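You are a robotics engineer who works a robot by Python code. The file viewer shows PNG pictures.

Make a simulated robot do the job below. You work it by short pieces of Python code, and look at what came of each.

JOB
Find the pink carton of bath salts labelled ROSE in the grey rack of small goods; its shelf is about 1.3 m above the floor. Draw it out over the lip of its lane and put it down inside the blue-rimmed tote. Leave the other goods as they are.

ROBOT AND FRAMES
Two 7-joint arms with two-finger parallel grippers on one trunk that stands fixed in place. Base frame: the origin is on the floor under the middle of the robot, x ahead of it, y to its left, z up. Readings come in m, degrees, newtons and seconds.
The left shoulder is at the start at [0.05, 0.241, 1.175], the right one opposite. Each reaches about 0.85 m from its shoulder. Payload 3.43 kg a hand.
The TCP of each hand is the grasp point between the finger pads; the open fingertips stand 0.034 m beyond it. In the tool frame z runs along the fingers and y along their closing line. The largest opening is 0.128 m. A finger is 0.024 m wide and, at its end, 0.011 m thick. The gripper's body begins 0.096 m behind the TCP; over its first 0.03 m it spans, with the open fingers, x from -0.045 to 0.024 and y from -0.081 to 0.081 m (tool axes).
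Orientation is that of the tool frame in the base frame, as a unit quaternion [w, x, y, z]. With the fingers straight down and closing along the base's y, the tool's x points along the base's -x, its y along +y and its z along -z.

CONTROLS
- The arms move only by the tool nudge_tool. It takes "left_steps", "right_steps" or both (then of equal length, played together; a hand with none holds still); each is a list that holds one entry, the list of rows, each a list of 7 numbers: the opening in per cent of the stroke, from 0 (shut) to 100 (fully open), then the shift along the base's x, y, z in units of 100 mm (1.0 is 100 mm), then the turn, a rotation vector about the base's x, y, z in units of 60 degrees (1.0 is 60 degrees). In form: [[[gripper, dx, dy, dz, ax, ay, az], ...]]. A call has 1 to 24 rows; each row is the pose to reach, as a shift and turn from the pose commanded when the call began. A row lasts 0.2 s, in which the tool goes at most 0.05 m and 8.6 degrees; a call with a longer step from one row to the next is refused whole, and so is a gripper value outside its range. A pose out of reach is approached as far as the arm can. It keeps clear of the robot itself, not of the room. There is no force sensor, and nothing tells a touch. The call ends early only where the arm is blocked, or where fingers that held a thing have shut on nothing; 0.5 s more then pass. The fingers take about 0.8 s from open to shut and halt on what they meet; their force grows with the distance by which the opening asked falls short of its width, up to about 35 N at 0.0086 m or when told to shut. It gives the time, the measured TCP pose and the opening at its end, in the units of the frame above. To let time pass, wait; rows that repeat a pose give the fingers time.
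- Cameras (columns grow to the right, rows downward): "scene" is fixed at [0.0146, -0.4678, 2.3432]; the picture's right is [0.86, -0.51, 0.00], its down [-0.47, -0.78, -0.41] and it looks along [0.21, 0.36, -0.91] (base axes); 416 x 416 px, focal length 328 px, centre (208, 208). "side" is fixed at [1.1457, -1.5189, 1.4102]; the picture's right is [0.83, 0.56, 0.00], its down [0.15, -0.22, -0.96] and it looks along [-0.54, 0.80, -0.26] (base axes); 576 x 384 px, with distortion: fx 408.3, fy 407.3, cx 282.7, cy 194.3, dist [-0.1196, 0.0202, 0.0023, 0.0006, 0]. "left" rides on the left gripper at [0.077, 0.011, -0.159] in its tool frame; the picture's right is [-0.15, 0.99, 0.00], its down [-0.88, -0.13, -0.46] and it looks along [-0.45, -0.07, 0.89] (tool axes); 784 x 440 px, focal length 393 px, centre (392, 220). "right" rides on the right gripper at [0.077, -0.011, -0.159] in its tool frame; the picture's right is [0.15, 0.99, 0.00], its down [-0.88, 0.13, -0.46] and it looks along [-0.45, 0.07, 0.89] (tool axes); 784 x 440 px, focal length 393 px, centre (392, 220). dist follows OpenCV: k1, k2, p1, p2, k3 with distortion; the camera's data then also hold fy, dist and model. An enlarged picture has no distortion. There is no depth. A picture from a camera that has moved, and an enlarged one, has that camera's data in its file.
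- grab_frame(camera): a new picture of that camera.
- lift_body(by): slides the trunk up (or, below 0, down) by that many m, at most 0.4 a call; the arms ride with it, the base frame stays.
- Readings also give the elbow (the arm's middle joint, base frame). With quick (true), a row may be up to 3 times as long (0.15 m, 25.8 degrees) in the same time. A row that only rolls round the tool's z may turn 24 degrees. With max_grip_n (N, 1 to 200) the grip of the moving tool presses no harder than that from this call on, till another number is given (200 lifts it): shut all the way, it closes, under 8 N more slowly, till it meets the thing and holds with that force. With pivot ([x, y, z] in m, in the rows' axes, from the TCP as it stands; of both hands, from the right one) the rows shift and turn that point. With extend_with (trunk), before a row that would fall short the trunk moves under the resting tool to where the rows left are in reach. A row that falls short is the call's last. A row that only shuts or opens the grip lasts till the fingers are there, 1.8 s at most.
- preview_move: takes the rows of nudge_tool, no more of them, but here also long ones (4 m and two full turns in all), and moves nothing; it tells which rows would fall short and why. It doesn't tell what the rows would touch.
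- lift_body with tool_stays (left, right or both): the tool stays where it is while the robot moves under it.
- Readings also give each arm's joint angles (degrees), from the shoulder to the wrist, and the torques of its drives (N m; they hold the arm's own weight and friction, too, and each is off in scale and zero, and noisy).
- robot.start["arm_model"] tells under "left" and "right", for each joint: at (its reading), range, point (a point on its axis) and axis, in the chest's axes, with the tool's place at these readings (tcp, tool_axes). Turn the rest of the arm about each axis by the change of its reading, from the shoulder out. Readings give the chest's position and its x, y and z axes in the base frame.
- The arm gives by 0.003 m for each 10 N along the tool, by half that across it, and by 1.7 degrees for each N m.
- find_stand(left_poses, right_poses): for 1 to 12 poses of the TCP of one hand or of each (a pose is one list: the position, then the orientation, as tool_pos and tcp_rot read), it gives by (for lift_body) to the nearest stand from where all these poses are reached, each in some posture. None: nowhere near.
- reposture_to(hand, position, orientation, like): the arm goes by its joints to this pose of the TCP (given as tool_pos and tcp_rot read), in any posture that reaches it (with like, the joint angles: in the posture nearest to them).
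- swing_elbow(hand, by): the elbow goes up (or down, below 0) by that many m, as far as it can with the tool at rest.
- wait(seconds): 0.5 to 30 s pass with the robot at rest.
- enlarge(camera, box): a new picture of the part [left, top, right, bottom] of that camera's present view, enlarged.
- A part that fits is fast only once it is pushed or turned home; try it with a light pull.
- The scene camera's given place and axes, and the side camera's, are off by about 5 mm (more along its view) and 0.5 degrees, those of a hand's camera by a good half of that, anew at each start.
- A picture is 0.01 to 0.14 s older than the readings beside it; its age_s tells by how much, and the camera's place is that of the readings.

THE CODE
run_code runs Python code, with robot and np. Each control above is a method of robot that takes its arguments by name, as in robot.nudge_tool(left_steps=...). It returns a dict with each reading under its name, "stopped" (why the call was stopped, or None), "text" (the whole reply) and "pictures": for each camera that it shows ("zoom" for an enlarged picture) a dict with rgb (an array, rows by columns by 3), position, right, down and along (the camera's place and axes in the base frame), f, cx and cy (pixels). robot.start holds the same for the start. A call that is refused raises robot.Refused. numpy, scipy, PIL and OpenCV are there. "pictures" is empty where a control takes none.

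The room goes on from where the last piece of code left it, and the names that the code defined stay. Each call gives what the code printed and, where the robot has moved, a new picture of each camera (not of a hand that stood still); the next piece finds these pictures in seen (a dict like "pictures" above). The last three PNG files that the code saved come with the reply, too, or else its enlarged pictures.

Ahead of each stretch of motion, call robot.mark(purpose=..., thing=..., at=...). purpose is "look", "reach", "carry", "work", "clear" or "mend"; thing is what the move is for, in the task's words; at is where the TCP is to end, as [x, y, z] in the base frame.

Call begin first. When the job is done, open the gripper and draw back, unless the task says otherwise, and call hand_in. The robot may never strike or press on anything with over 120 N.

Request:
begin()

```text
The code runs in /workdir/runs/start0.
clock: 0.0
left_tool_pos: [0.4049, 0.2407, 1.3151]
left_tcp_rot: [-0.001, 0.0, 1.0, 0.0]
left_opening: 0.1279
left_joint angles: [151.8, 32.2, -117.0, 71.9, -44.5, 115.2, -142.6]
left_joint torques: [9.6, -1.67, 4.81, -5.4, 0.05, 0.02, 0.1]
left_elbow: [0.1837, 0.3912, 1.4136]
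right_tool_pos: [0.4057, -0.2411, 1.2326]
right_tcp_rot: [0.0, 0.0, 1.0, 0.0]
right_opening: 0.1283
right_joint angles: [131.6, 43.8, -92.9, 89.5, -58.3, 115.2, -127.9]
right_joint torques: [12.73, -3.59, 3.47, -3.67, 0.08, 0.11, 0.03]
right_elbow: [0.2311, -0.4388, 1.3333]
trunk travel left (down, up): [-0.346, 0.055]
chest position: [-0.0013, -0.0006, 1.1754]
chest axes: [[1.0, 0.0, 0.0], [0.0, 1.0, 0.0], [0.0, 0.0, 1.0]]
at 0 s; pictures: scene, right, left, side
```

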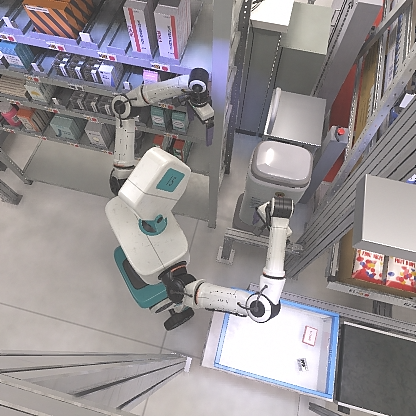

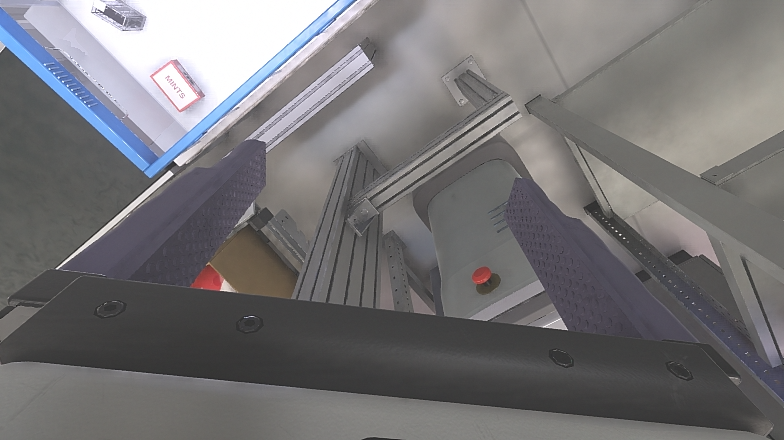

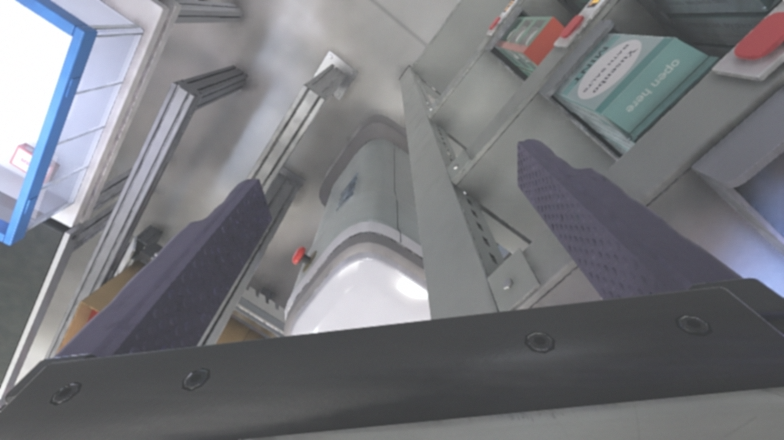

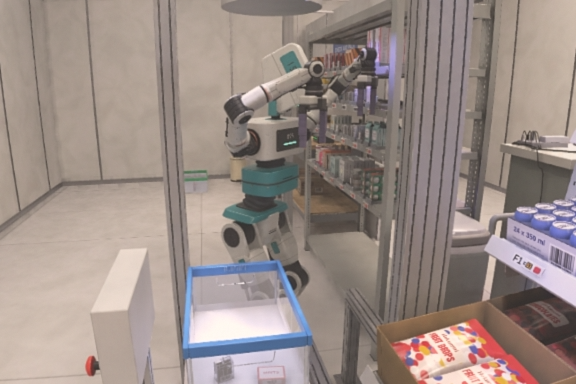

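```python
from PIL import Image
import json
print({k:v for k,v in robot.start.items() if k not in('pictures','text')})
def save(p,name,s=1):
    im=Image.fromarray(np.asarray(p['rgb']).astype('uint8'))
    if s!=1: im=im.resize((int(im.width*s),int(im.height*s)),Image.LANCZOS)
    im.save(name)
r=robot.enlarge(camera='scene',box=[0,0,240,200])
print(r['text']); z1=r['pictures']['zoom']; print({k:v for k,v in z1.items() if k!='rgb'}, z1['rgb'].shape)
save(z1,'a.png')
r=robot.enlarge(camera='scene',box=[100,30,200,130])
z2=r['pictures']['zoom'];save(z2,'b.png')
r=robot.enlarge(camera='side',box=[290,20,420,150])
z3=r['pictures']['zoom'];save(z3,'c.png')
```

```text
{'stopped': None, 'clock': 0.0, 'left_tool_pos': [0.4049, 0.2407, 1.3151], 'left_tcp_rot': [-0.001, 0.0, 1.0, 0.0], 'left_opening': 0.1279, 'left_joint angles': [151.8, 32.2, -117.0, 71.9, -44.5, 115.2, -142.6], 'left_joint torques': [9.6, -1.67, 4.81, -5.4, 0.05, 0.02, 0.1], 'left_elbow': [0.1837, 0.3912, 1.4136], 'right_tool_pos': [0.4057, -0.2411, 1.2326], 'right_tcp_rot': [0.0, 0.0, 1.0, 0.0], 'right_opening': 0.1283, 'right_joint angles': [131.6, 43.8, -92.9, 89.5, -58.3, 115.2, -127.9], 'right_joint torques': [12.73, -3.59, 3.47, -3.67, 0.08, 0.11, 0.03], 'right_elbow': [0.2311, -0.4388, 1.3333], 'trunk travel left (down, up)': [-0.346, 0.055], 'chest position': [-0.0013, -0.0006, 1.1754], 'chest axes': [[1.0, 0.0, 0.0], [0.0, 1.0, 0.0], [0.0, 0.0, 1.0]], 'arm_model': {'left': {'at': [151.8, 32.23, -117.05, 71.89, -44.53, 115.16, -142.56], 'range': [[-66.0, 170.0], [-23.0, 147.0], [-147.0, 147.0], [2.0, 144.0], [-164.0, 164.0], [-115.0, 115.0], [-172.0, 172.0]], 'point': [[0.05, 0.1768, 0.0], [0.05, 0.2412, 0.0], [0.0872, 0.2907, 0.0693], [0.1864, 0.3914, 0.2352], [0.2591, 0.3534, 0.2889], [0.4057, 0.2411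, 0.3757], [0.4057, 0.2411, 0.3207]], 'axis': [[0.0, -1.0, 0.0], [-0.8813, 0.0, 0.4726], [-0.3998, -0.5333, -0.7455], [0.6703, 0.3847, -0.6346], [-0.7185, 0.5503, -0.4253], [0.608, 0.7939, 0.0001], [-0.0002, 0.0, 1.0]], 'slides': [False, False, False, False, False, False, False], 'tcp': [0.4057, 0.2411, 0.1397], 'tool_axes': [[-1.0, 0.0001, -0.0002], [0.0001, 1.0, 0.0], [0.0002, 0.0, -1.0]]}, 'right': {'at': [131.62, 43.84, -92.94, 89.5, -58.34, 115.16, -127.89], 'range': [[-66.0, 170.0], [-23.0, 147.0], [-147.0, 147.0], [2.0, 144.0], [-164.0, 164.0], [-115.0, 115.0], [-172.0, 172.0]], 'point': [[0.05, -0.1767, 0.0], [0.05, -0.2411, 0.0], [0.1001, -0.3056, 0.0445], [0.2282, -0.4415, 0.1569], [0.2922, -0.3869, 0.2072], [0.4056, -0.2412, 0.294], [0.4057, -0.2412, 0.239]], 'axis': [[0.0, -1.0, 0.0], [0.6641, 0.0, -0.7476], [0.5392, -0.6927, 0.479], [-0.6367, 0.037, 0.7702], [0.5559, 0.7142, 0.4252], [-0.789, 0.6143, -0.0004], [0.0003, -0.0002, -1.0]], 'slides': [False, False, False, False, False, False, False], 'tcp': [0.4057, -0.2412, 0.058], 'tool_axes': [[-1.0, 0.0003, -0.0003], [0.0003, 1.0, -0.0002], [0.0003, -0.0002, -1.0]]}}}
1.73 times; it has an f, cx and cy of its own
{'position': array([ 0.0146, -0.4678,  2.3432]), 'right': array([ 0.8592, -0.5116,  0.    ]), 'down': array([-0.4657, -0.7821, -0.414 ]), 'along': array([ 0.2118,  0.3558, -0.9103]), 'f': 568.1, 'cx': 360.5, 'cy': 360.5, 'age_s': 0.03} (416, 416, 3)
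at 0 s; pictures: a.png, b.png, c.png
```

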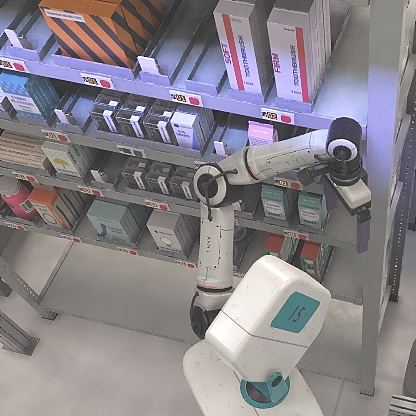

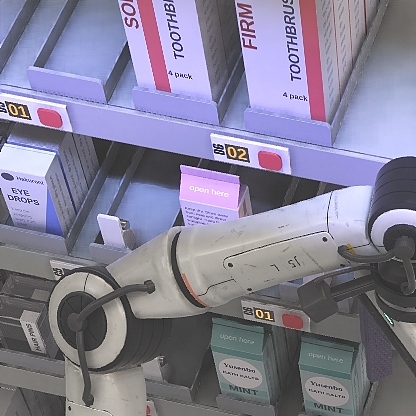

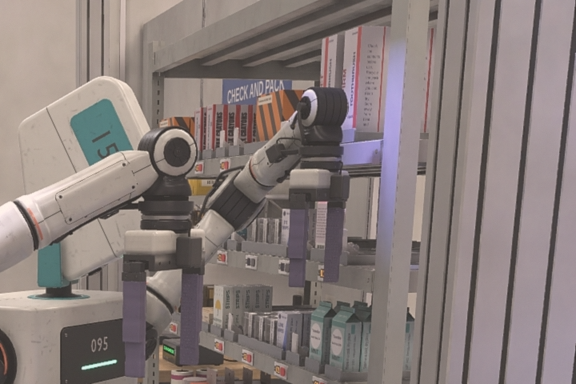

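```python
r=robot.enlarge(camera='scene',box=[120,50,190,120]);z4=r['pictures']['zoom'];save(z4,'a.png',2)
r=robot.enlarge(camera='side',box=[335,65,405,135]);z5=r['pictures']['zoom'];save(z5,'b.png',2)
r=robot.enlarge(camera='scene',box=[190,260,350,416]);z6=r['pictures']['zoom'];save(z6,'c.png',2)
for z in (z2,z3,z4,z5,z6): print({k:v for k,v in z.items() if k!='rgb'}, z['rgb'].shape)
for k,z in robot.start['pictures'].items(): print(k,{k:v for k,v in z.items() if k!='rgb'}, z['rgb'].shape)
```

```text
{'position': array([ 0.0146, -0.4678,  2.3432]), 'right': array([ 0.8592, -0.5116,  0.    ]), 'down': array([-0.4657, -0.7821, -0.414 ]), 'along': array([ 0.2118,  0.3558, -0.9103]), 'f': 1363.5, 'cx': 449.3, 'cy': 740.5, 'age_s': 0.03} (416, 416, 3)
{'position': array([ 1.1457, -1.5189,  1.4102]), 'right': array([0.826 , 0.5637, 0.    ]), 'down': array([ 0.1488, -0.2181, -0.9645]), 'along': array([-0.5437,  0.7967, -0.264 ]), 'f': 1140.8, 'cx': 78.4, 'cy': 508.3, 'age_s': 0.023} (384, 576, 3)
{'position': array([ 0.0146, -0.4678,  2.3432]), 'right': array([ 0.8592, -0.5116,  0.    ]), 'down': array([-0.4657, -0.7821, -0.414 ]), 'along': array([ 0.2118,  0.3558, -0.9103]), 'f': 1947.9, 'cx': 523.0, 'cy': 939.0, 'age_s': 0.03} (416, 416, 3)
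{'position': array([ 1.1457, -1.5189,  1.4102]), 'right': array([0.826 , 0.5637, 0.    ]), 'down': array([ 0.1488, -0.2181, -0.9645]), 'along': array([-0.5437,  0.7967, -0.264 ]), 'f': 2141.0, 'cx': -178.5, 'cy': 697.3, 'age_s': 0.023} (384, 576, 3)
{'position': array([ 0.0146, -0.4678,  2.3432]), 'right': array([ 0.8592, -0.5116,  0.    ]), 'down': array([-0.4657, -0.7821, -0.414 ]), 'along': array([ 0.2118,  0.3558, -0.9103]), 'f': 852.2, 'cx': 46.8, 'cy': -124.8, 'age_s': 0.03} (416, 416, 3)
scene {'position': array([ 0.0146, -0.4678,  2.3432]), 'right': array([ 0.8592, -0.5116,  0.    ]), 'down': array([-0.4657, -0.7821, -0.414 ]), 'along': array([ 0.2118,  0.3558, -0.9103]), 'f': 327.8, 'cx': 208.0, 'cy': 208.0, 'age_s': 0.03} (416, 416, 3)
right {'position': array([ 0.3287, -0.2524,  1.3927]), 'right': array([-0.1469,  0.9892, -0.0012]), 'down': array([0.8798, 0.1312, 0.4568]), 'along': array([ 0.452 ,  0.0659, -0.8896]), 'f': 393.2, 'cx': 392.0, 'cy': 220.0, 'age_s': 0.045} (440, 784, 3)
left {'position': array([0.3292, 0.253 , 1.4735]), 'right': array([ 1.461e-01,  9.893e-01, -2.000e-04]), 'down': array([ 0.8802, -0.1299,  0.4565]), 'along': array([ 0.4516, -0.0669, -0.8897]), 'f': 393.2, 'cx': 392.0, 'cy': 220.0, 'age_s': 0.046} (440, 784, 3)
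side {'position': array([ 1.1457, -1.5189,  1.4102]), 'right': array([0.826 , 0.5637, 0.    ]), 'down': array([ 0.1488, -0.2181, -0.9645]), 'along': array([-0.5437,  0.7967, -0.264 ]), 'f': 408.3, 'cx': 282.7, 'cy': 194.3, 'fy': 407.3, 'dist': array([-0.1196,  0.0202,  0.0023,  0.0006,  0.    ]), 'model': 'radial', 'age_s': 0.023} (384, 576, 3)
at 0 s; pictures: a.png, b.png, c.png
```

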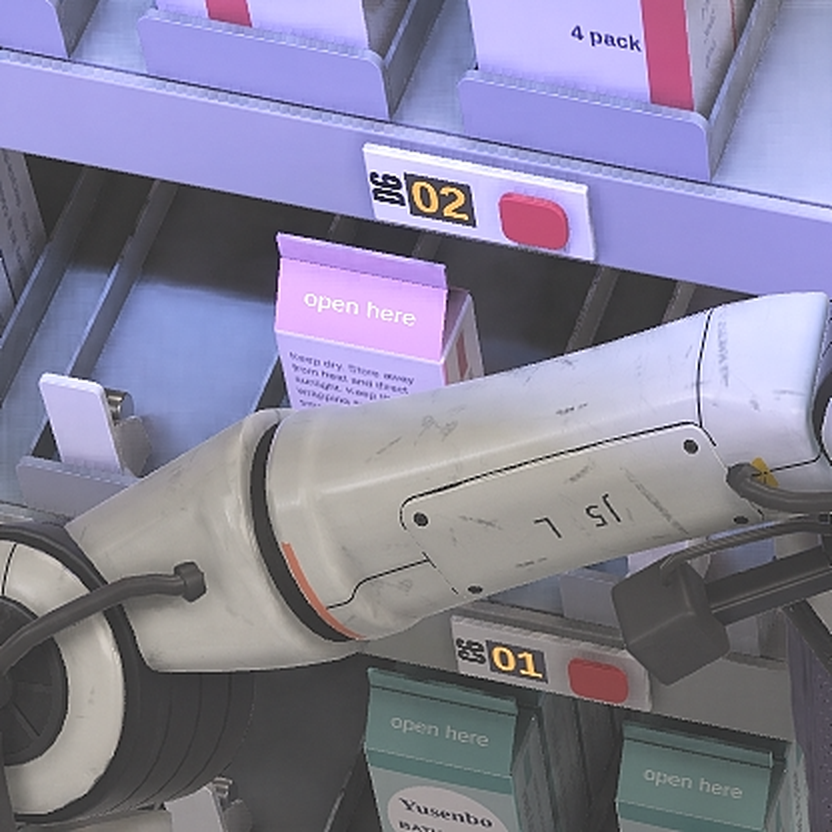

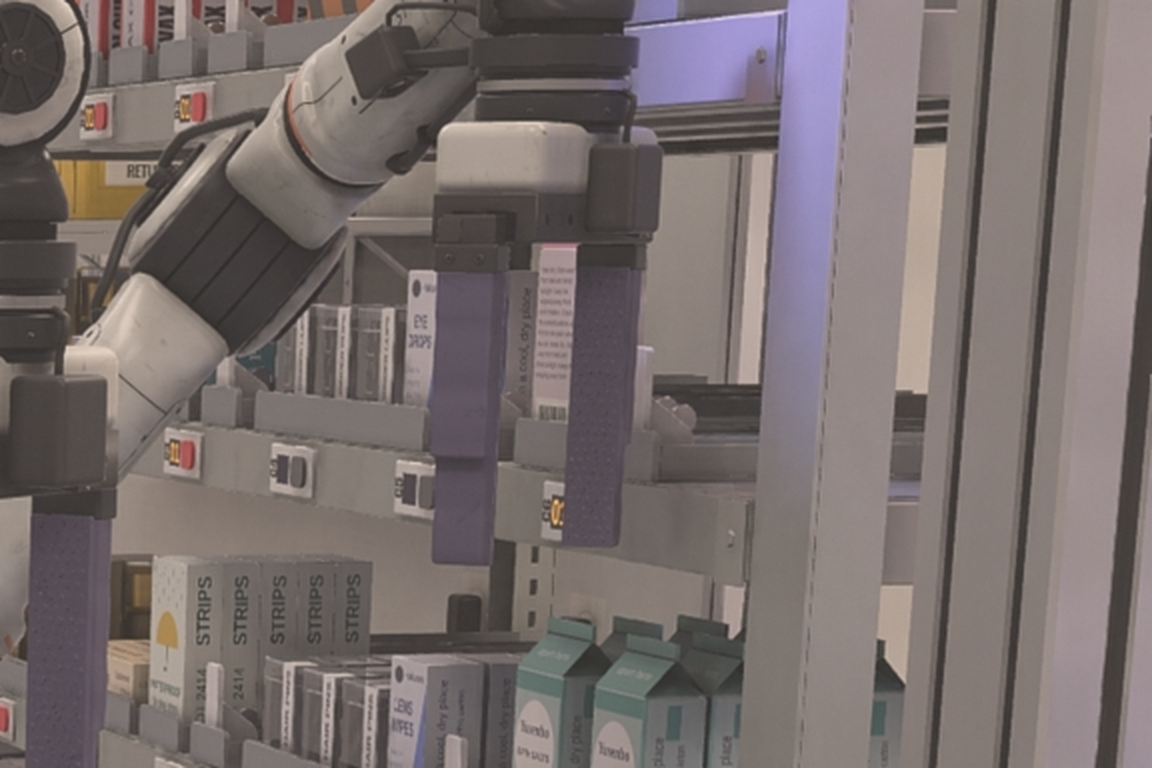

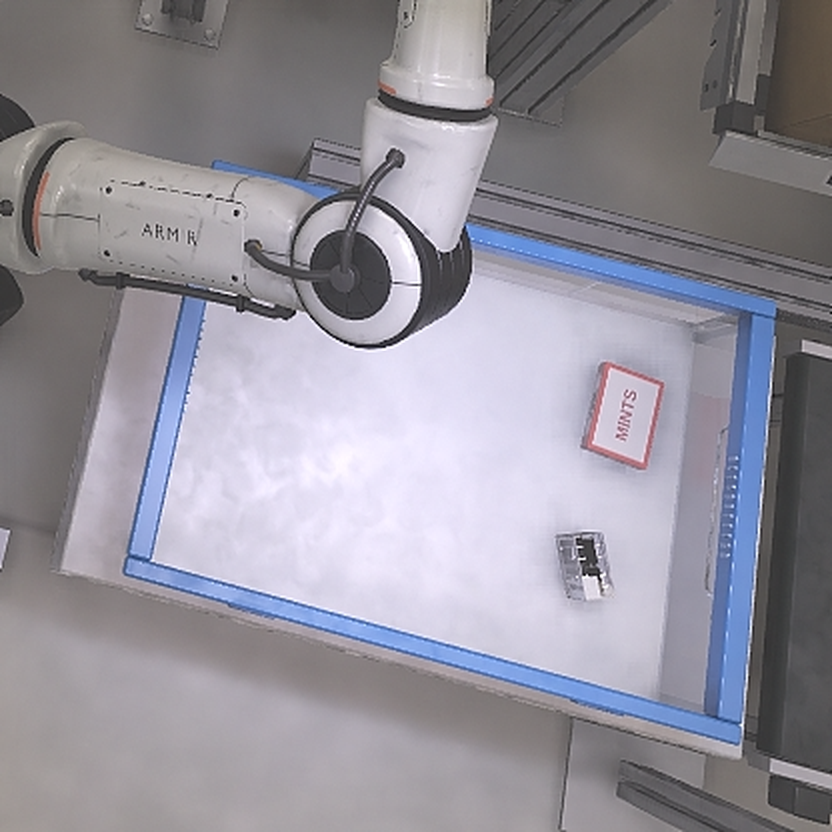

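```python
r=robot.enlarge(camera='scene',box=[0,10,120,130]);z7=r['pictures']['zoom'];save(z7,'a.png',2)
r=robot.enlarge(camera='side',box=[160,245,340,384]);z8=r['pictures']['zoom'];save(z8,'b.png',2)
r=robot.enlarge(camera='side',box=[290,60,400,220]);z9=r['pictures']['zoom'];save(z9,'c.png',2)
for z in (z7,z8,z9): print({k:v for k,v in z.items() if k in('f','cx','cy')}, z['rgb'].shape)
def ray(p,u,v,s=1):
    u=u/s;v=v/s
    d=np.array(p['along'])+np.array(p['right'])*(u-p['cx'])/p['f']+np.array(p['down'])*(v-p['cy'])/p['f']
    return np.array(p['position'],float),d/np.linalg.norm(d)
def atz(r,z):
    o,d=r; return o+d*(z-o[2])/d[2]
def tri(*rs):
    A=np.zeros((3,3));b=np.zeros(3)
    for o,d in rs:
        M=np.eye(3)-np.outer(d,d);A+=M;b+=M@o
    x=np.linalg.solve(A,b)
    return x,[float(np.linalg.norm(np.cross(x-o,d))) for o,d in rs]
def proj(p,X,s=1):
    X=np.array(X)-p['position'];z=X@p['along']
    return np.array([(X@p['right'])/z*p['f']+p['cx'],(X@p['down'])/z*p['f']+p['cy']])*s
np.set_printoptions(precision=4,suppress=True)
# mint carton ridge tops
print(tri(ray(z4,370,668,2),ray(z5,549,618,2)))
print(tri(ray(z4,518,699,2),ray(z5,592,622,2)))
print(tri(ray(z4,625,723,2),ray(z5,629,636,2)))
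print(tri(ray(z4,775,754,2),ray(z5,678,642,2)))
# pink front left top
print(tri(ray(z4,277,331,2),ray(z5,541,248,2)))
# label 01 top-left
print(tri(ray(z4,452,616,2),ray(z5,544,481,2)))
```

```text
{'f': 1136.3, 'cx': 721.1, 'cy': 686.4} (416, 416, 3)
{'f': 1074.5, 'cx': 378.1, 'cy': -134.1} (384, 576, 3)
{'f': 955.1, 'cx': 138.8, 'cy': 323.3} (384, 576, 3)
(array([0.3077, 0.5135, 1.2232]), [0.004433754670472209, 0.004433754670472555])
(array([0.3471, 0.4707, 1.2262]), [0.0040066378138639775, 0.004006637813863926])
(array([0.3766, 0.4438, 1.223 ]), [0.0037665746984331936, 0.0037665746984332066])
(array([0.4164, 0.402 , 1.2252]), [0.0031892213160516977, 0.00318922131605162])
(array([0.2983, 0.4989, 1.4004]), [0.0036240106262230383, 0.003624010626222965])
(array([0.324 , 0.4584, 1.293 ]), [0.004352820505806022, 0.004352820505806342])
at 0 s; pictures: a.png, b.png, c.png
```

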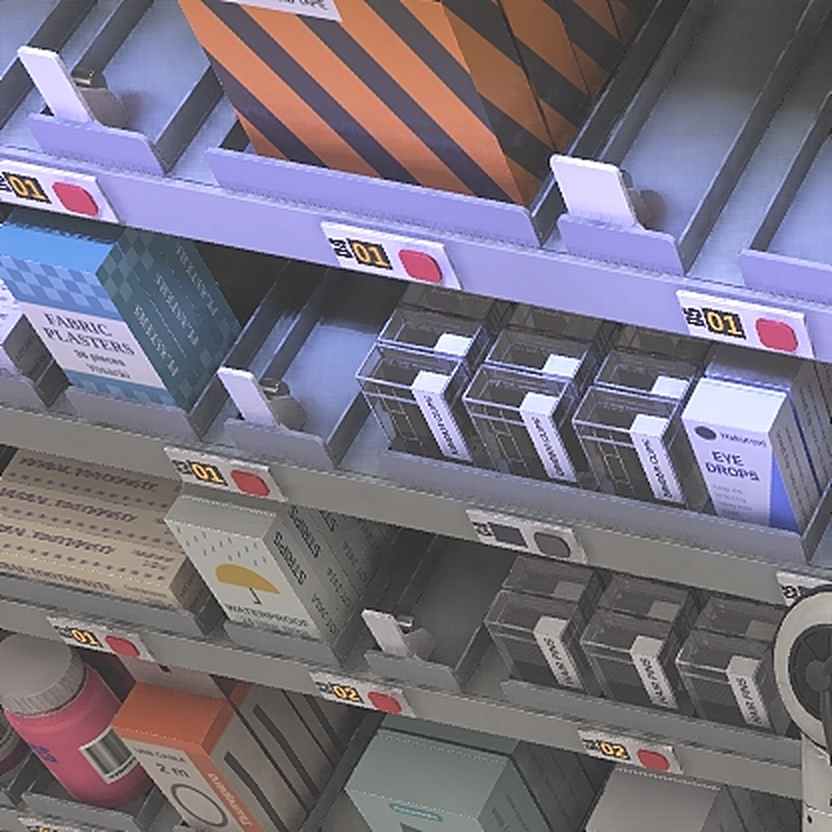

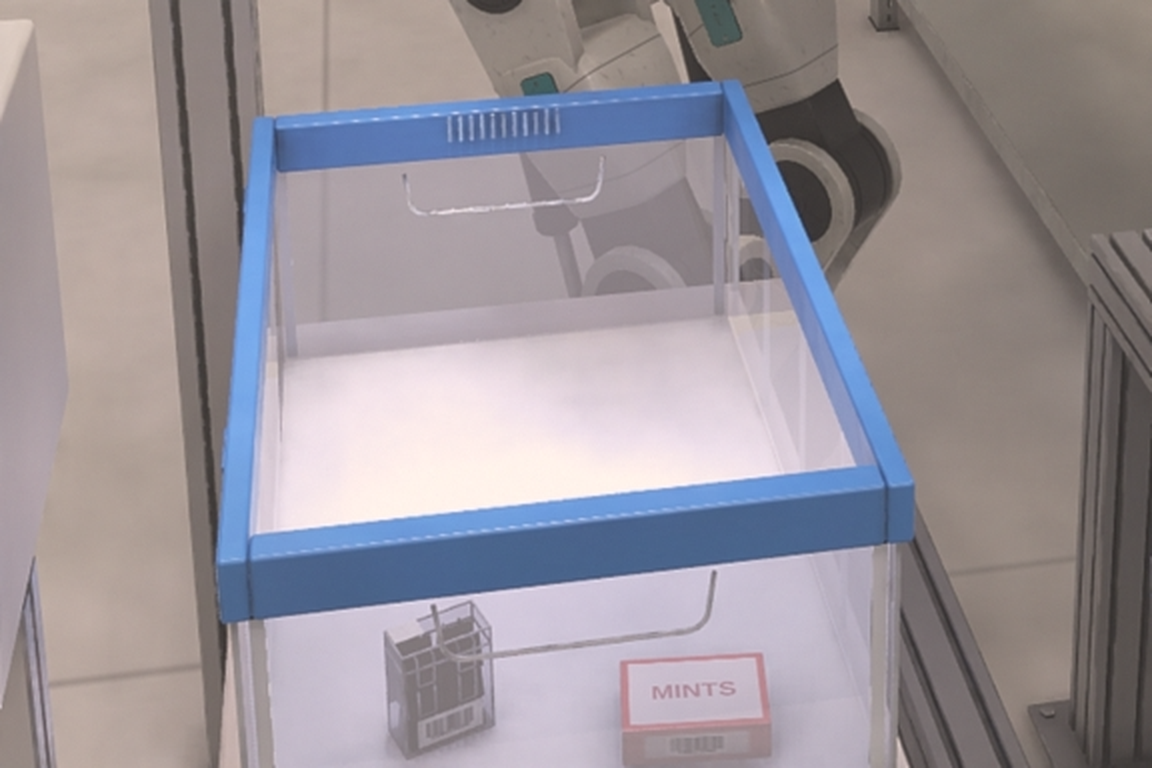

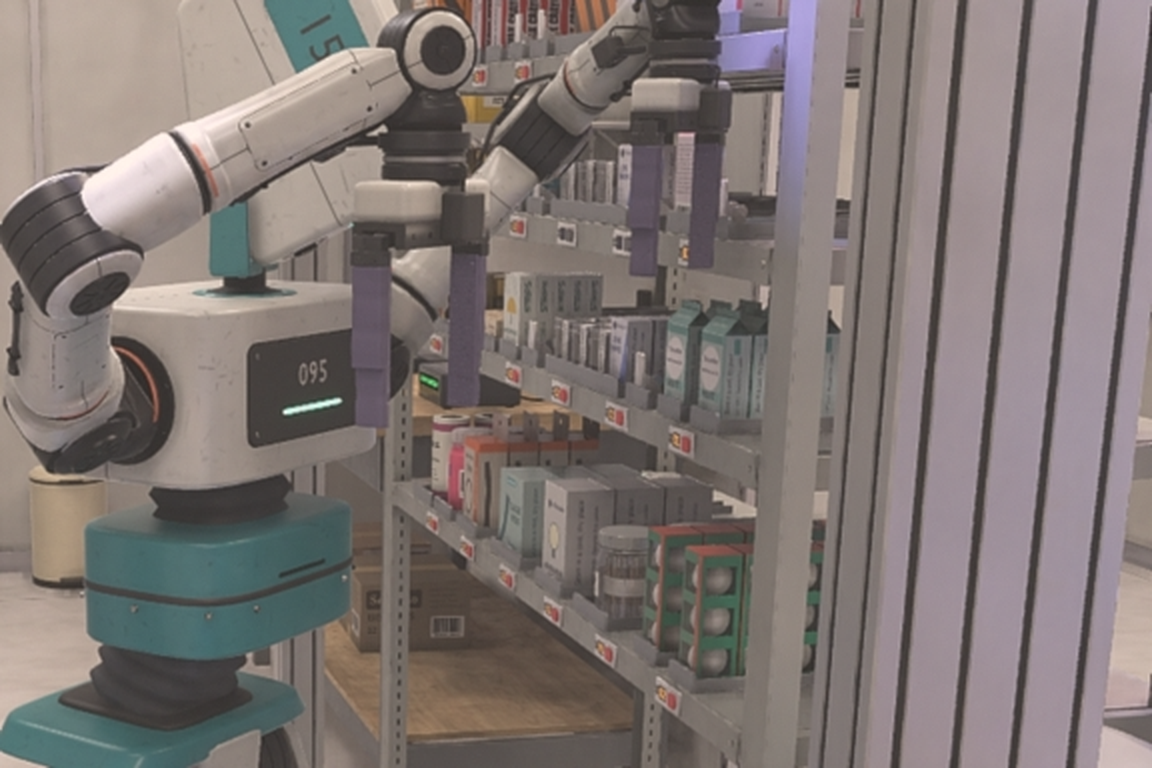

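```python
# tote rim outer corners (top)
T=[]
for a,b in [((214,161),(737,80)),((775,301),(913,484)),((741,742),(218,564)),((124,572),(255,118))]:
    x,e=tri(ray(z6,*a,2),ray(z8,*b,2));print('rim',x,e);T.append(x)
T=np.array(T)
for i in range(4):
    d=T[(i+1)%4]-T[i];print(np.linalg.norm(d),np.degrees(np.arctan2(d[1],d[0])))
print('mints',tri(ray(z6,627,415,2),ray(z8,694,689,2)))
print('mints c',tri(ray(z6,608,362,2),ray(z8,763,653,2)))
print('clips',tri(ray(z6,588,570,2),ray(z8,438,625,2)))
# shelf D front edge direction from scene (same z)
for z in (1.5,):
    A=atz(ray(z4,0,52,2),z);B=atz(ray(z4,832,225,2),z);d=B-A;print(A,B,np.degrees(np.arctan2(d[1],d[0])))
    A=atz(ray(z7,0,207,2),z);B=atz(ray(z4,760,297,2),z);d=B-A;print(A,B,np.degrees(np.arctan2(d[1],d[0])))
for n,(u,v),z in [('FL',(277,331),1.40),('FR',(441,363),1.40),('BR',(470,294),1.40),('ridgeL',(277,234),1.43),('ridgeR',(444,266),1.43)]:
    print(n,atz(ray(z4,u,v,2),z))
```

```text
rim [ 0.271  -0.2579  0.7113] [0.003296397666733798, 0.0032963976667337923]
rim [ 0.6452 -0.6285  0.7093] [0.0035095669850733428, 0.0035095669850729256]
rim [ 0.3897 -0.8884  0.711 ] [0.0057805904808629766, 0.005780590480863016]
rim [ 0.0155 -0.5157  0.7117] [0.004511444644191136, 0.004511444644191188]
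0.5266683462510587 -44.72518809954275
0.3644320903659503 -134.51055212216778
0.5281729452370438 135.12351698682738
0.3630311236570601 45.252564026140504
mints (array([ 0.5161, -0.6546,  0.5358]), [0.0037785506196456797, 0.00377855061964566])
mints c (array([ 0.5311, -0.6053,  0.535 ]), [0.0033547788497117594, 0.003354778849711677])
clips (array([ 0.3905, -0.7377,  0.5776]), [0.0020428720766865038, 0.0020428720766862505])
[0.2493 0.5443 1.5   ] [0.4303 0.3537 1.5   ] -46.47940250709626
[-0.0996  0.839   1.5   ] [0.3982 0.3396 1.5   ] -45.09064133530326
FL [0.3018 0.5025 1.4   ]
FR [0.3412 0.4629 1.4   ]
BR [0.3631 0.4849 1.4   ]
ridgeL [0.311 0.509 1.43 ]
ridgeR [0.3504 0.4695 1.43  ]
at 0 s; pictures: none, as the robot has not moved
```

```python
from scipy.spatial.transform import Rotation as Rot, Slerp
from scipy.optimize import least_squares
N=np.array([1,1,0])/2**.5;Tt=np.array([1,-1,0])/2**.5;U=np.array([0,0,1.])
def rk(X): X=np.array(X);return np.array([X@N,X@Tt,X[2]])
def W(n,t,z): return n*N+t*Tt+z*U
def atn(r,n):
    o,d=r;return o+d*(n-o@N)/(d@N)
def att(r,t):
    o,d=r;return o+d*(t-o@Tt)/(d@Tt)
for nm,uv,t in [('lip top L',(517,420),-0.15),('lip bot L',(515,463),-0.15),('carton shoulder',(541,248),-0.142),('lip2 top R',(655,432),-0.02),('lip2 bot R',(655,481),-0.02),('D fascia bot R',(782,100),0.05),('D fascia top R',(785,11),0.05),('C fascia top R',(750,500),0.05),('C fascia bot R',(745,585),0.05),('D bot L',(640,107),-0.04),('pusher top',(645,347),-0.05)]:
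    print(nm,rk(att(ray(z5,*uv,2),t)))
print('D fascia bot in scene',rk(atn(ray(z4,0,148,2),0.555)),rk(atn(ray(z4,760,297,2),0.555)),'top',rk(atn(ray(z4,0,57,2),0.555)))
AM=robot.start['arm_model']
def fk(hand,q,cz=1.1754):
    m=AM[hand];R=np.eye(3);p=np.zeros(3);pts=[]
    for i in range(7):
        a=np.array(m['axis'][i]);a/=np.linalg.norm(a);c=np.array(m['point'][i])
        pts.append(R@c+p)
        Ri=Rot.from_rotvec(a*np.radians(q[i]-m['at'][i])).as_matrix()
        p=p+R@(c-Ri@c);R=R@Ri
    off=np.array([-0.0005,-0.0003,cz])
    return R@np.array(m['tcp'])+p+off,R@np.array(m['tool_axes']).T,np.array(pts)+off
def q2R(q): return Rot.from_quat([q[1],q[2],q[3],q[0]]).as_matrix()
def R2q(R):
    q=Rot.from_matrix(R).as_quat();return [float(q[3]),float(q[0]),float(q[1]),float(q[2])]
print(fk('left',robot.start['left_joint angles']))
print(fk('left',[0,0,0,0,0,0,0]))
def Rg(pitch,camup=False,yaw=45):
    n=np.array([np.cos(np.radians(yaw)),np.sin(np.radians(yaw)),0]);t=np.cross(n,U)
    z=n*np.cos(np.radians(pitch))-U*np.sin(np.radians(pitch));y=t if camup else -t
    return np.column_stack([np.cross(y,z),y,z])
for cu in (False,True):
  for pitch in (0,15,30,45):
    R=Rg(pitch,cu)
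    ps=[list(W(0.565,-0.114,1.37))+R2q(R),list(W(0.48,-0.114,1.40))+R2q(R)]
    print(cu,pitch,robot.find_stand(left_poses=ps)['text'],'|',robot.find_stand(right_poses=ps)['text'])
```

```text
lip top L [ 0.5561 -0.15    1.3168]
lip bot L [ 0.5563 -0.15    1.2962]
carton shoulder [ 0.5605 -0.142   1.3983]
lip2 top R [ 0.5715 -0.02    1.3168]
lip2 bot R [ 0.5729 -0.02    1.2946]
D fascia bot R [0.5906 0.05   1.462 ]
D fascia top R [0.5892 0.05   1.4992]
C fascia top R [0.5881 0.05   1.2901]
C fascia bot R [0.5884 0.05   1.2524]
D bot L [ 0.5633 -0.04    1.4612]
pusher top [ 0.5771 -0.05    1.3542]
D fascia bot in scene [ 0.555  -0.2144  1.4686] [0.555  0.0296 1.4667] top [ 0.555  -0.2052  1.504 ]
(array([0.4049, 0.2405, 1.3152]), array([[-1.    ,  0.002 , -0.0002],
       [ 0.002 ,  1.    ,  0.0003],
       [ 0.0002,  0.0003, -1.    ]]), array([[0.0495, 0.1765, 1.1754],
       [0.0495, 0.2409, 1.1754],
       [0.0867, 0.2904, 1.2447],
       [0.1859, 0.391 , 1.4107],
       [0.2586, 0.3529, 1.4644],
       [0.405 , 0.2404, 1.5512],
       [0.405 , 0.2404, 1.4962]]))
(array([0.0493, 0.2409, 0.3294]), array([[-1.    , -0.0001, -0.    ],
       [-0.0001,  1.    , -0.    ],
       [ 0.    , -0.    , -1.    ]]), array([[0.0495, 0.1765, 1.1754],
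       [0.0495, 0.2409, 1.1754],
       [0.0495, 0.2408, 1.0825],
       [0.0694, 0.2409, 0.8654],
       [0.0494, 0.2408, 0.7694],
       [0.0494, 0.2409, 0.5654],
       [0.0494, 0.2409, 0.5104]]))
False 0 by: 0.0 | by: None
False 15 by: 0.0 | by: None
False 30 by: 0.0 | by: None
False 45 by: 0.0 | by: None
True 0 by: 0.0 | by: None
True 15 by: 0.0 | by: None
True 30 by: 0.0 | by: None
True 45 by: 0.0 | by: None
at 0 s; pictures: scene, side
```

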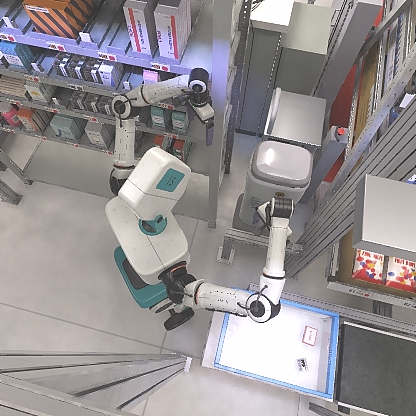

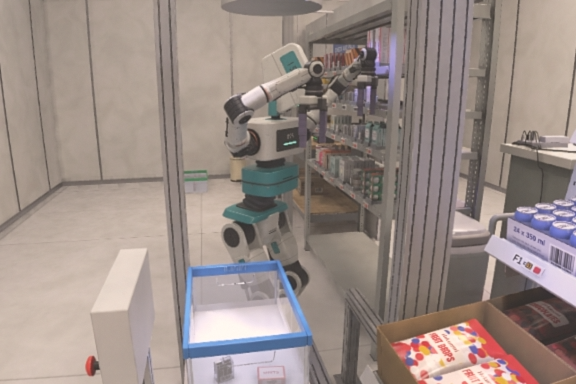

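```python
LIM=np.array(AM['left']['range'])
def ik(hand,p,R,q0,cz=1.1754,w=1e-5):
    def f(q):
        pp,RR,_=fk(hand,q,cz)
        return np.r_[pp-p,0.3*Rot.from_matrix(RR@R.T).as_rotvec(),w*(q-q0)]
    s=least_squares(f,np.clip(q0,LIM[:,0]+.01,LIM[:,1]-.01),bounds=(LIM[:,0],LIM[:,1]),max_nfev=60)
    return s.x,np.linalg.norm(s.fun[:6])
# analytic swivel enumeration
def Rx(a):return Rot.from_rotvec([a,0,0]).as_matrix()
def Ry(a):return Rot.from_rotvec([0,a,0]).as_matrix()
def Rz(a):return Rot.from_rotvec([0,0,a]).as_matrix()
def axes0(hand):
    m=AM[hand];R=np.eye(3);out=[]
    for i in range(7):
        a=np.array(m['axis'][i]);a/=np.linalg.norm(a);out.append(R@a)
        R=R@Rot.from_rotvec(a*np.radians(-m['at'][i])).as_matrix()
    return np.round(out,2)
print(axes0('left'));print(axes0('right'))
print(robot.find_stand(left_poses=[[0.27,-0.42,0.58,0,0,1,0]])['text'],robot.find_stand(right_poses=[[0.27,-0.5,0.58,0,0,1,0]])['text'])
```

```text
[[ 0. -1.  0.]
 [ 1.  0. -0.]
 [ 0.  0.  1.]
 [ 0. -1. -0.]
 [ 0. -0.  1.]
 [ 0. -1. -0.]
 [ 0.  0.  1.]]
[[ 0. -1.  0.]
 [-1.  0.  0.]
 [-0. -0. -1.]
 [-0. -1.  0.]
 [-0. -0. -1.]
 [ 0. -1.  0.]
 [ 0. -0. -1.]]
by: None by: 0.0
at 0 s; pictures: scene, side
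```

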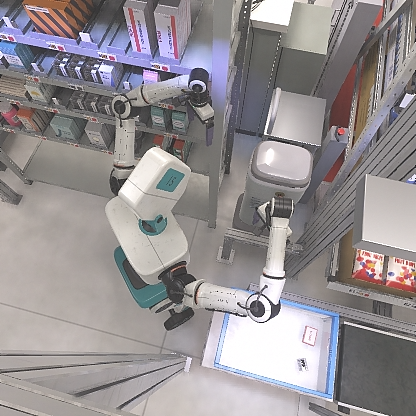

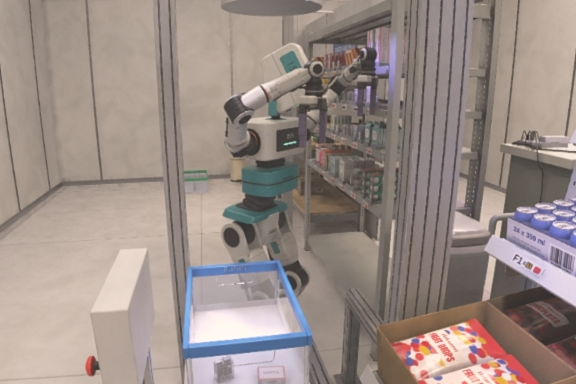

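```python
AX={h:axes0(h) for h in('left','right')}
def rot(a,th):
    K=np.array([[0,-a[2],a[1]],[a[2],0,-a[0]],[-a[1],a[0],0]]);return np.eye(3)+np.sin(th)*K+(1-np.cos(th))*K@K
OFF=[np.zeros(3),np.zeros(3),np.zeros(3),np.array([0.02,0,-0.31]),np.array([-0.02,0,-0.3]),np.zeros(3),np.zeros(3)]
RT=np.diag([-1.,1,-1])
def fk2(hand,q,cz=1.1754):
    p=np.array([0.0495,0.241 if hand=='left' else -0.241,cz]);R=np.eye(3);P=[];A=[]
    for i in range(7):
        p=p+R@OFF[i];P.append(p);A.append(R@AX[hand][i]);R=R@rot(AX[hand][i],np.radians(q[i]))
    tcp=p+R@np.array([0,0,-0.236])
    J=np.array([np.r_[np.cross(A[i],tcp-P[i]),A[i]] for i in range(7)]).T
    return tcp,R@RT,np.array(P),J
def ik2(hand,p,R,q0,cz=1.1754,it=60,center=0.0):
    q=np.array(q0,float)
    for k in range(it):
        pp,RR,P,J=fk2(hand,q,cz)
        e=np.r_[p-pp,0.3*Rot.from_matrix(R@RR.T).as_rotvec()];J=J.copy();J[3:]*=0.3
        if np.linalg.norm(e)<1e-4:break
        free=np.ones(7)
        for _ in range(3):
            Jf=J*free;dq=np.degrees(Jf.T@np.linalg.solve(Jf@Jf.T+1e-4*np.eye(6),e))
            bad=((q<=LIM[:,0]+1e-6)&(dq<0))|((q>=LIM[:,1]-1e-6)&(dq>0))
            if not bad.any():break
            free[bad]=0
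        dq*=min(1,20/max(1e-9,abs(dq).max()))
        q=np.clip(q+dq,LIM[:,0],LIM[:,1])
    return q,np.linalg.norm(e),P
rng=np.random.default_rng(0)
def sols(hand,p,R,cz,n=60):
    out=[]
    for k in range(n):
        q,e,P=ik2(hand,p,R,rng.uniform(LIM[:,0],LIM[:,1]),cz,it=40)
        if e<1e-3 and all(abs(q-o[0]).max()>25 for o in out): out.append((q,P))
    return out
for cu in (False,True):
  for pitch in (0,25):
    for cz in (1.175,1.05):
        print('camup',cu,'pitch',pitch,'cz',cz)
        for q,P in sorted(sols('left',W(0.565,-0.114,1.36),Rg(pitch,cu),cz),key=lambda o:o[1][3]@N):
            print('   ',np.round(q),'elbow',np.round(P[3],2),'n',round(P[3]@N,2))
```

```text
camup False pitch 0 cz 1.175
camup False pitch 0 cz 1.05
    [ 42. 143.   8. 121.  75. -72.  70.] elbow [-0.1   0.43  1.25] n 0.23
    [  31.  121.   31.  121. -117.   94. -118.] elbow [-0.02  0.5   1.2 ] n 0.34
    [ 27. 118.  36. 121.  61. -97.  60.] elbow [-0.01  0.51  1.2 ] n 0.36
    [ 106.   -9.   21.  121.  -58. -102.  -49.] elbow [0.34 0.2  1.15] n 0.38
    [ 170.   71.  -99.  121. -131.  111. -130.] elbow [0.07 0.53 1.17] n 0.43
    [103.   2.  13. 121. 131. 111. 138.] elbow [0.35 0.26 1.14] n 0.43
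    [ -26.  109.   98.  121.   45. -115.   46.] elbow [0.1  0.53 1.16] n 0.44
    [ 154.   71.  -81.  121.   45. -115.   46.] elbow [0.1  0.53 1.16] n 0.44
camup False pitch 25 cz 1.175
    [ 42. 147.  -0. 124.  97. -71.  67.] elbow [-0.11  0.41  1.38] n 0.21
    [  42.  137.    5.  124.  -88.   82. -112.] elbow [-0.09  0.45  1.36] n 0.26
    [  35.  120.   21.  124.   83. -100.   67.] elbow [-0.03  0.51  1.32] n 0.34
    [ 103.  -12.   26.  124.  -76. -111.  -57.] elbow [0.34 0.19 1.26] n 0.37
    [102. -10.  25. 124. 105. 114. 124.] elbow [0.35 0.2  1.26] n 0.38
    [  16.  108.   47.  124. -106.  114. -116.] elbow [0.03 0.53 1.28] n 0.4
    [  14.  107.   49.  124.   74. -115.   63.] elbow [0.04 0.53 1.28] n 0.4
camup False pitch 25 cz 1.05
    [  30.  147.   16.   97.  -77.   84. -129.] elbow [-0.07  0.41  1.29] n 0.24
    [127. -19.  37.  97.  91.  99. 133.] elbow [0.28 0.15 1.24] n 0.3
    [ 126.  -18.   36.   97.  -88. -101.  -47.] elbow [0.28 0.16 1.24] n 0.31
    [ 22. 133.  35.  97.  89. -99.  52.] elbow [-0.02  0.46  1.26] n 0.31
    [   4.  124.   63.   97.   76. -114.   50.] elbow [0.05 0.49 1.24] n 0.38
    [   3.  123.   64.   97. -105.  115. -130.] elbow [0.05 0.49 1.24] n 0.38
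camup True pitch 0 cz 1.175
camup True pitch 0 cz 1.05
    [  43.  147.    5.  121.   77.  -67. -108.] elbow [-0.11  0.41  1.25] n 0.21
    [  42.  144.    7.  121. -105.   70.   71.] elbow [-0.11  0.42  1.25] n 0.22
    [113. -22.  31. 121. -66. -89. 124.] elbow [0.31 0.13 1.18] n 0.32
    [  29.  119.   34.  121. -118.   95.   61.] elbow [-0.01  0.51  1.2 ] n 0.35
    [ 170.   71.  -99.  121.   49. -111. -130.] elbow [0.07 0.53 1.17] n 0.43
    [ 169.   71.  -99.  121. -131.  111.   50.] elbow [0.07 0.53 1.17] n 0.43
    [ 103.    3.   13.  121.  -48. -113.  139.] elbow [0.35 0.26 1.14] n 0.43
    [103.   4.  12. 121. 132. 113. -41.] elbow [0.35 0.26 1.14] n 0.43
    [ -24.  109.   96.  121. -135.  115.   47.] elbow [0.09 0.53 1.16] n 0.44
    [ -26.  109.   98.  121.   45. -115. -134.] elbow [0.1  0.53 1.16] n 0.44
camup True pitch 25 cz 1.175
    [  42.  147.   -1.  124.   97.  -71. -113.] elbow [-0.11  0.41  1.38] n 0.21
    [ 42. 147.  -1. 124. -83.  71.  67.] elbow [-0.11  0.41  1.38] n 0.21
    [ 37. 122.  18. 124. -96.  98.  67.] elbow [-0.04  0.5   1.32] n 0.33
    [107. -19.  32. 124.  99. 103. -59.] elbow [0.33 0.15 1.28] n 0.34
    [ 102.   -9.   24.  124.  -74. -115.  124.] elbow [0.35 0.2  1.25] n 0.39
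    [  19.  109.   43.  124.   75. -113. -116.] elbow [0.03 0.53 1.29] n 0.39
    [  16.  108.   46.  124. -105.  114.   64.] elbow [0.03 0.53 1.28] n 0.4
camup True pitch 25 cz 1.05
    [  30.  147.   16.   97.  103.  -84. -129.] elbow [-0.07  0.41  1.29] n 0.24
    [ 30. 147.  16.  97. -77.  84.  51.] elbow [-0.07  0.41  1.29] n 0.24
    [125. -15.  32.  97.  95. 104. -47.] elbow [0.29 0.17 1.24] n 0.32
    [   7.  125.   58.   97.   77. -112. -129.] elbow [0.04 0.49 1.24] n 0.37
    [ 120.   -6.   22.   97.  -75. -114.  135.] elbow [0.31 0.22 1.22] n 0.37
    [   5.  124.   62.   97. -104.  114.   50.] elbow [0.04 0.49 1.24] n 0.38
at 0 s; pictures: none, as the robot has not moved
```

```python
print(fk2('left',robot.start['left_joint angles'])[:2],fk2('right',robot.start['right_joint angles'])[:2])
LIM0=LIM.copy()
def best(hand,p,R,q0,cz):
    global LIM
    LIM=LIM0+np.array([-40,40])
    q,e,P=ik2(hand,p,R,q0,cz);res=[]
    if e<1e-3:
      for sg in (1,-1):
        qq=q.copy();prev=None
        for k in range(25):
            res.append((np.minimum(qq-LIM0[:,0],LIM0[:,1]-qq).min(),qq.copy()))
            nv=np.linalg.svd(fk2(hand,qq,cz)[3])[2][-1]
            if prev is None: nv=nv*sg
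            elif nv@prev<0: nv=-nv
            prev=nv;qq,e,P=ik2(hand,p,R,qq+3*nv,cz)
            if e>1e-3:break
    LIM=LIM0
    if not res: return None,None
    return max(res,key=lambda r:r[0])
for pitch in (-10,0,10):
  for cz in (1.10,1.05,1.0,0.95,0.90,0.85):
    s=''
    for n,z in ((0.585,1.372),(0.53,1.402),(0.50,1.372)):
        m,q=best('left',W(n,-0.114,z),Rg(pitch),[160,55,-99,100,-131,111,-130],cz)
        s+=' | %s %s'%(None if m is None else round(m,1),None if q is None else np.round(q).astype(int))
    print(pitch,cz,s)
```

```text
(array([0.405 , 0.2407, 1.3152]), array([[-1.    ,  0.002 , -0.0002],
       [ 0.002 ,  1.    ,  0.0002],
       [ 0.0002,  0.0002, -1.    ]])) (array([ 0.405 , -0.2408,  1.2335]), array([[-1.    , -0.0011, -0.0004],
       [-0.0011,  1.    , -0.0004],
       [ 0.0004, -0.0004, -1.    ]]))
-10 1.1  | 9.9 [ 151   84  -88  134 -146  103 -130] | 2.2 [ 166   75  -94  134 -137  113 -129] | -3.4 [ 173   75  -98  141 -132  118 -123]
-10 1.05  | 12.0 [ 157   77  -90  125 -144  103 -133] | 3.7 [ 166   69  -91  123 -137  111 -133] | -1.9 [ 171   69  -93  131 -132  117 -128]
-10 1.0  | 12.4 [ 158   70  -87  115 -143  102 -138] | 5.1 [ 164   63  -86  112 -139  110 -139] | -0.4 [ 169   64  -89  121 -134  115 -134]
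-10 0.95  | 13.6 [ 156   63  -81  104 -144  101 -144] | 6.8 [ 162   56  -81  100 -142  108 -145] | 1.6 [ 168   58  -87  109 -136  113 -139]
-10 0.9  | 15.1 [ 155   55  -76   91 -147  100 -150] | 9.1 [ 161   48  -76   87 -146  106 -152] | 3.8 [ 165   51  -80   97 -141  111 -147]
-10 0.85  | 13.6 [ 155   47  -73   77 -150   97 -157] | 10.5 [ 160   39  -70   71 -152  102 -161] | 6.6 [ 162   43  -74   82 -147  108 -155]
0 1.1  | 5.6 [ 164   78  -98  127 -135  109 -129] | -2.4 [ 172   70  -98  125 -127  117 -127] | -7.1 [ 177   70 -100  133 -121  122 -121]
0 1.05  | 5.9 [ 164   71  -95  117 -134  109 -133] | -1.0 [ 170   63  -93  115 -128  116 -133] | -5.8 [ 175   64  -95  123 -123  121 -127]
0 1.0  | 6.7 [ 162   64  -89  106 -135  108 -139] | 0.3 [ 170   57  -91  103 -130  114 -138] | -4.2 [ 174   58  -93  111 -125  119 -132]
0 0.95  | 8.0 [ 162   57  -87   94 -137  107 -145] | 2.1 [ 168   50  -87   90 -134  112 -145] | -2.1 [ 172   52  -90   99 -128  117 -139]
0 0.9  | 9.7 [ 159   49  -80   80 -141  105 -152] | 4.6 [ 164   41  -78   74 -141  110 -155] | -0.3 [ 170   45  -86   85 -133  115 -147]
0 0.85  | 11.1 [ 159   39  -73   63 -148  102 -161] | 6.9 [ 163   31  -70   55 -151  106 -164] | 2.9 [ 167   36  -78   69 -142  112 -157]
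10 1.1  | 1.1 [ 168   72 -100  118 -125  114 -129] | -5.6 [ 176   65 -100  116 -117  120 -126] | -9.6 [ 178   65 -100  124 -112  125 -120]
10 1.05  | 1.8 [ 168   66  -97  108 -125  113 -134] | -4.4 [ 173   58  -96  105 -120  119 -133] | -8.3 [ 178   60  -98  113 -114  123 -126]
10 1.0  | 2.6 [ 167   59  -95   96 -126  112 -139] | -2.9 [ 173   51  -94   92 -122  117 -139] | -6.9 [ 177   53  -97  101 -117  122 -133]
10 0.95  | 4.2 [ 166   51  -90   82 -130  111 -146] | -1.2 [ 170   44  -89   77 -128  116 -148] | -5.1 [ 175   46  -93   88 -121  120 -140]
10 0.9  | 6.2 [ 164   42  -84   66 -136  109 -155] | 1.7 [ 167   34  -81   59 -137  113 -158] | -3.1 [ 172   39  -88   72 -128  118 -150]
10 0.85  | 6.4 [ 163   29  -76   43 -145  104 -166] | 1.6 [ 168   19  -74   29 -149  104 -170] | 0.5 [ 169   28  -79   52 -140  114 -161]
at 0 s; pictures: none, as the robot has not moved
```

```python
r=robot.enlarge(camera='scene',box=[180,90,380,290]);z10=r['pictures']['zoom'];save(z10,'a.png',2)
r=robot.enlarge(camera='side',box=[300,170,576,384]);z11=r['pictures']['zoom'];save(z11,'b.png',2)
r=robot.enlarge(camera='side',box=[150,0,510,240]);z12=r['pictures']['zoom'];save(z12,'c.png',2)
```

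```text
at 0 s; pictures: a.png, b.png, c.png
```

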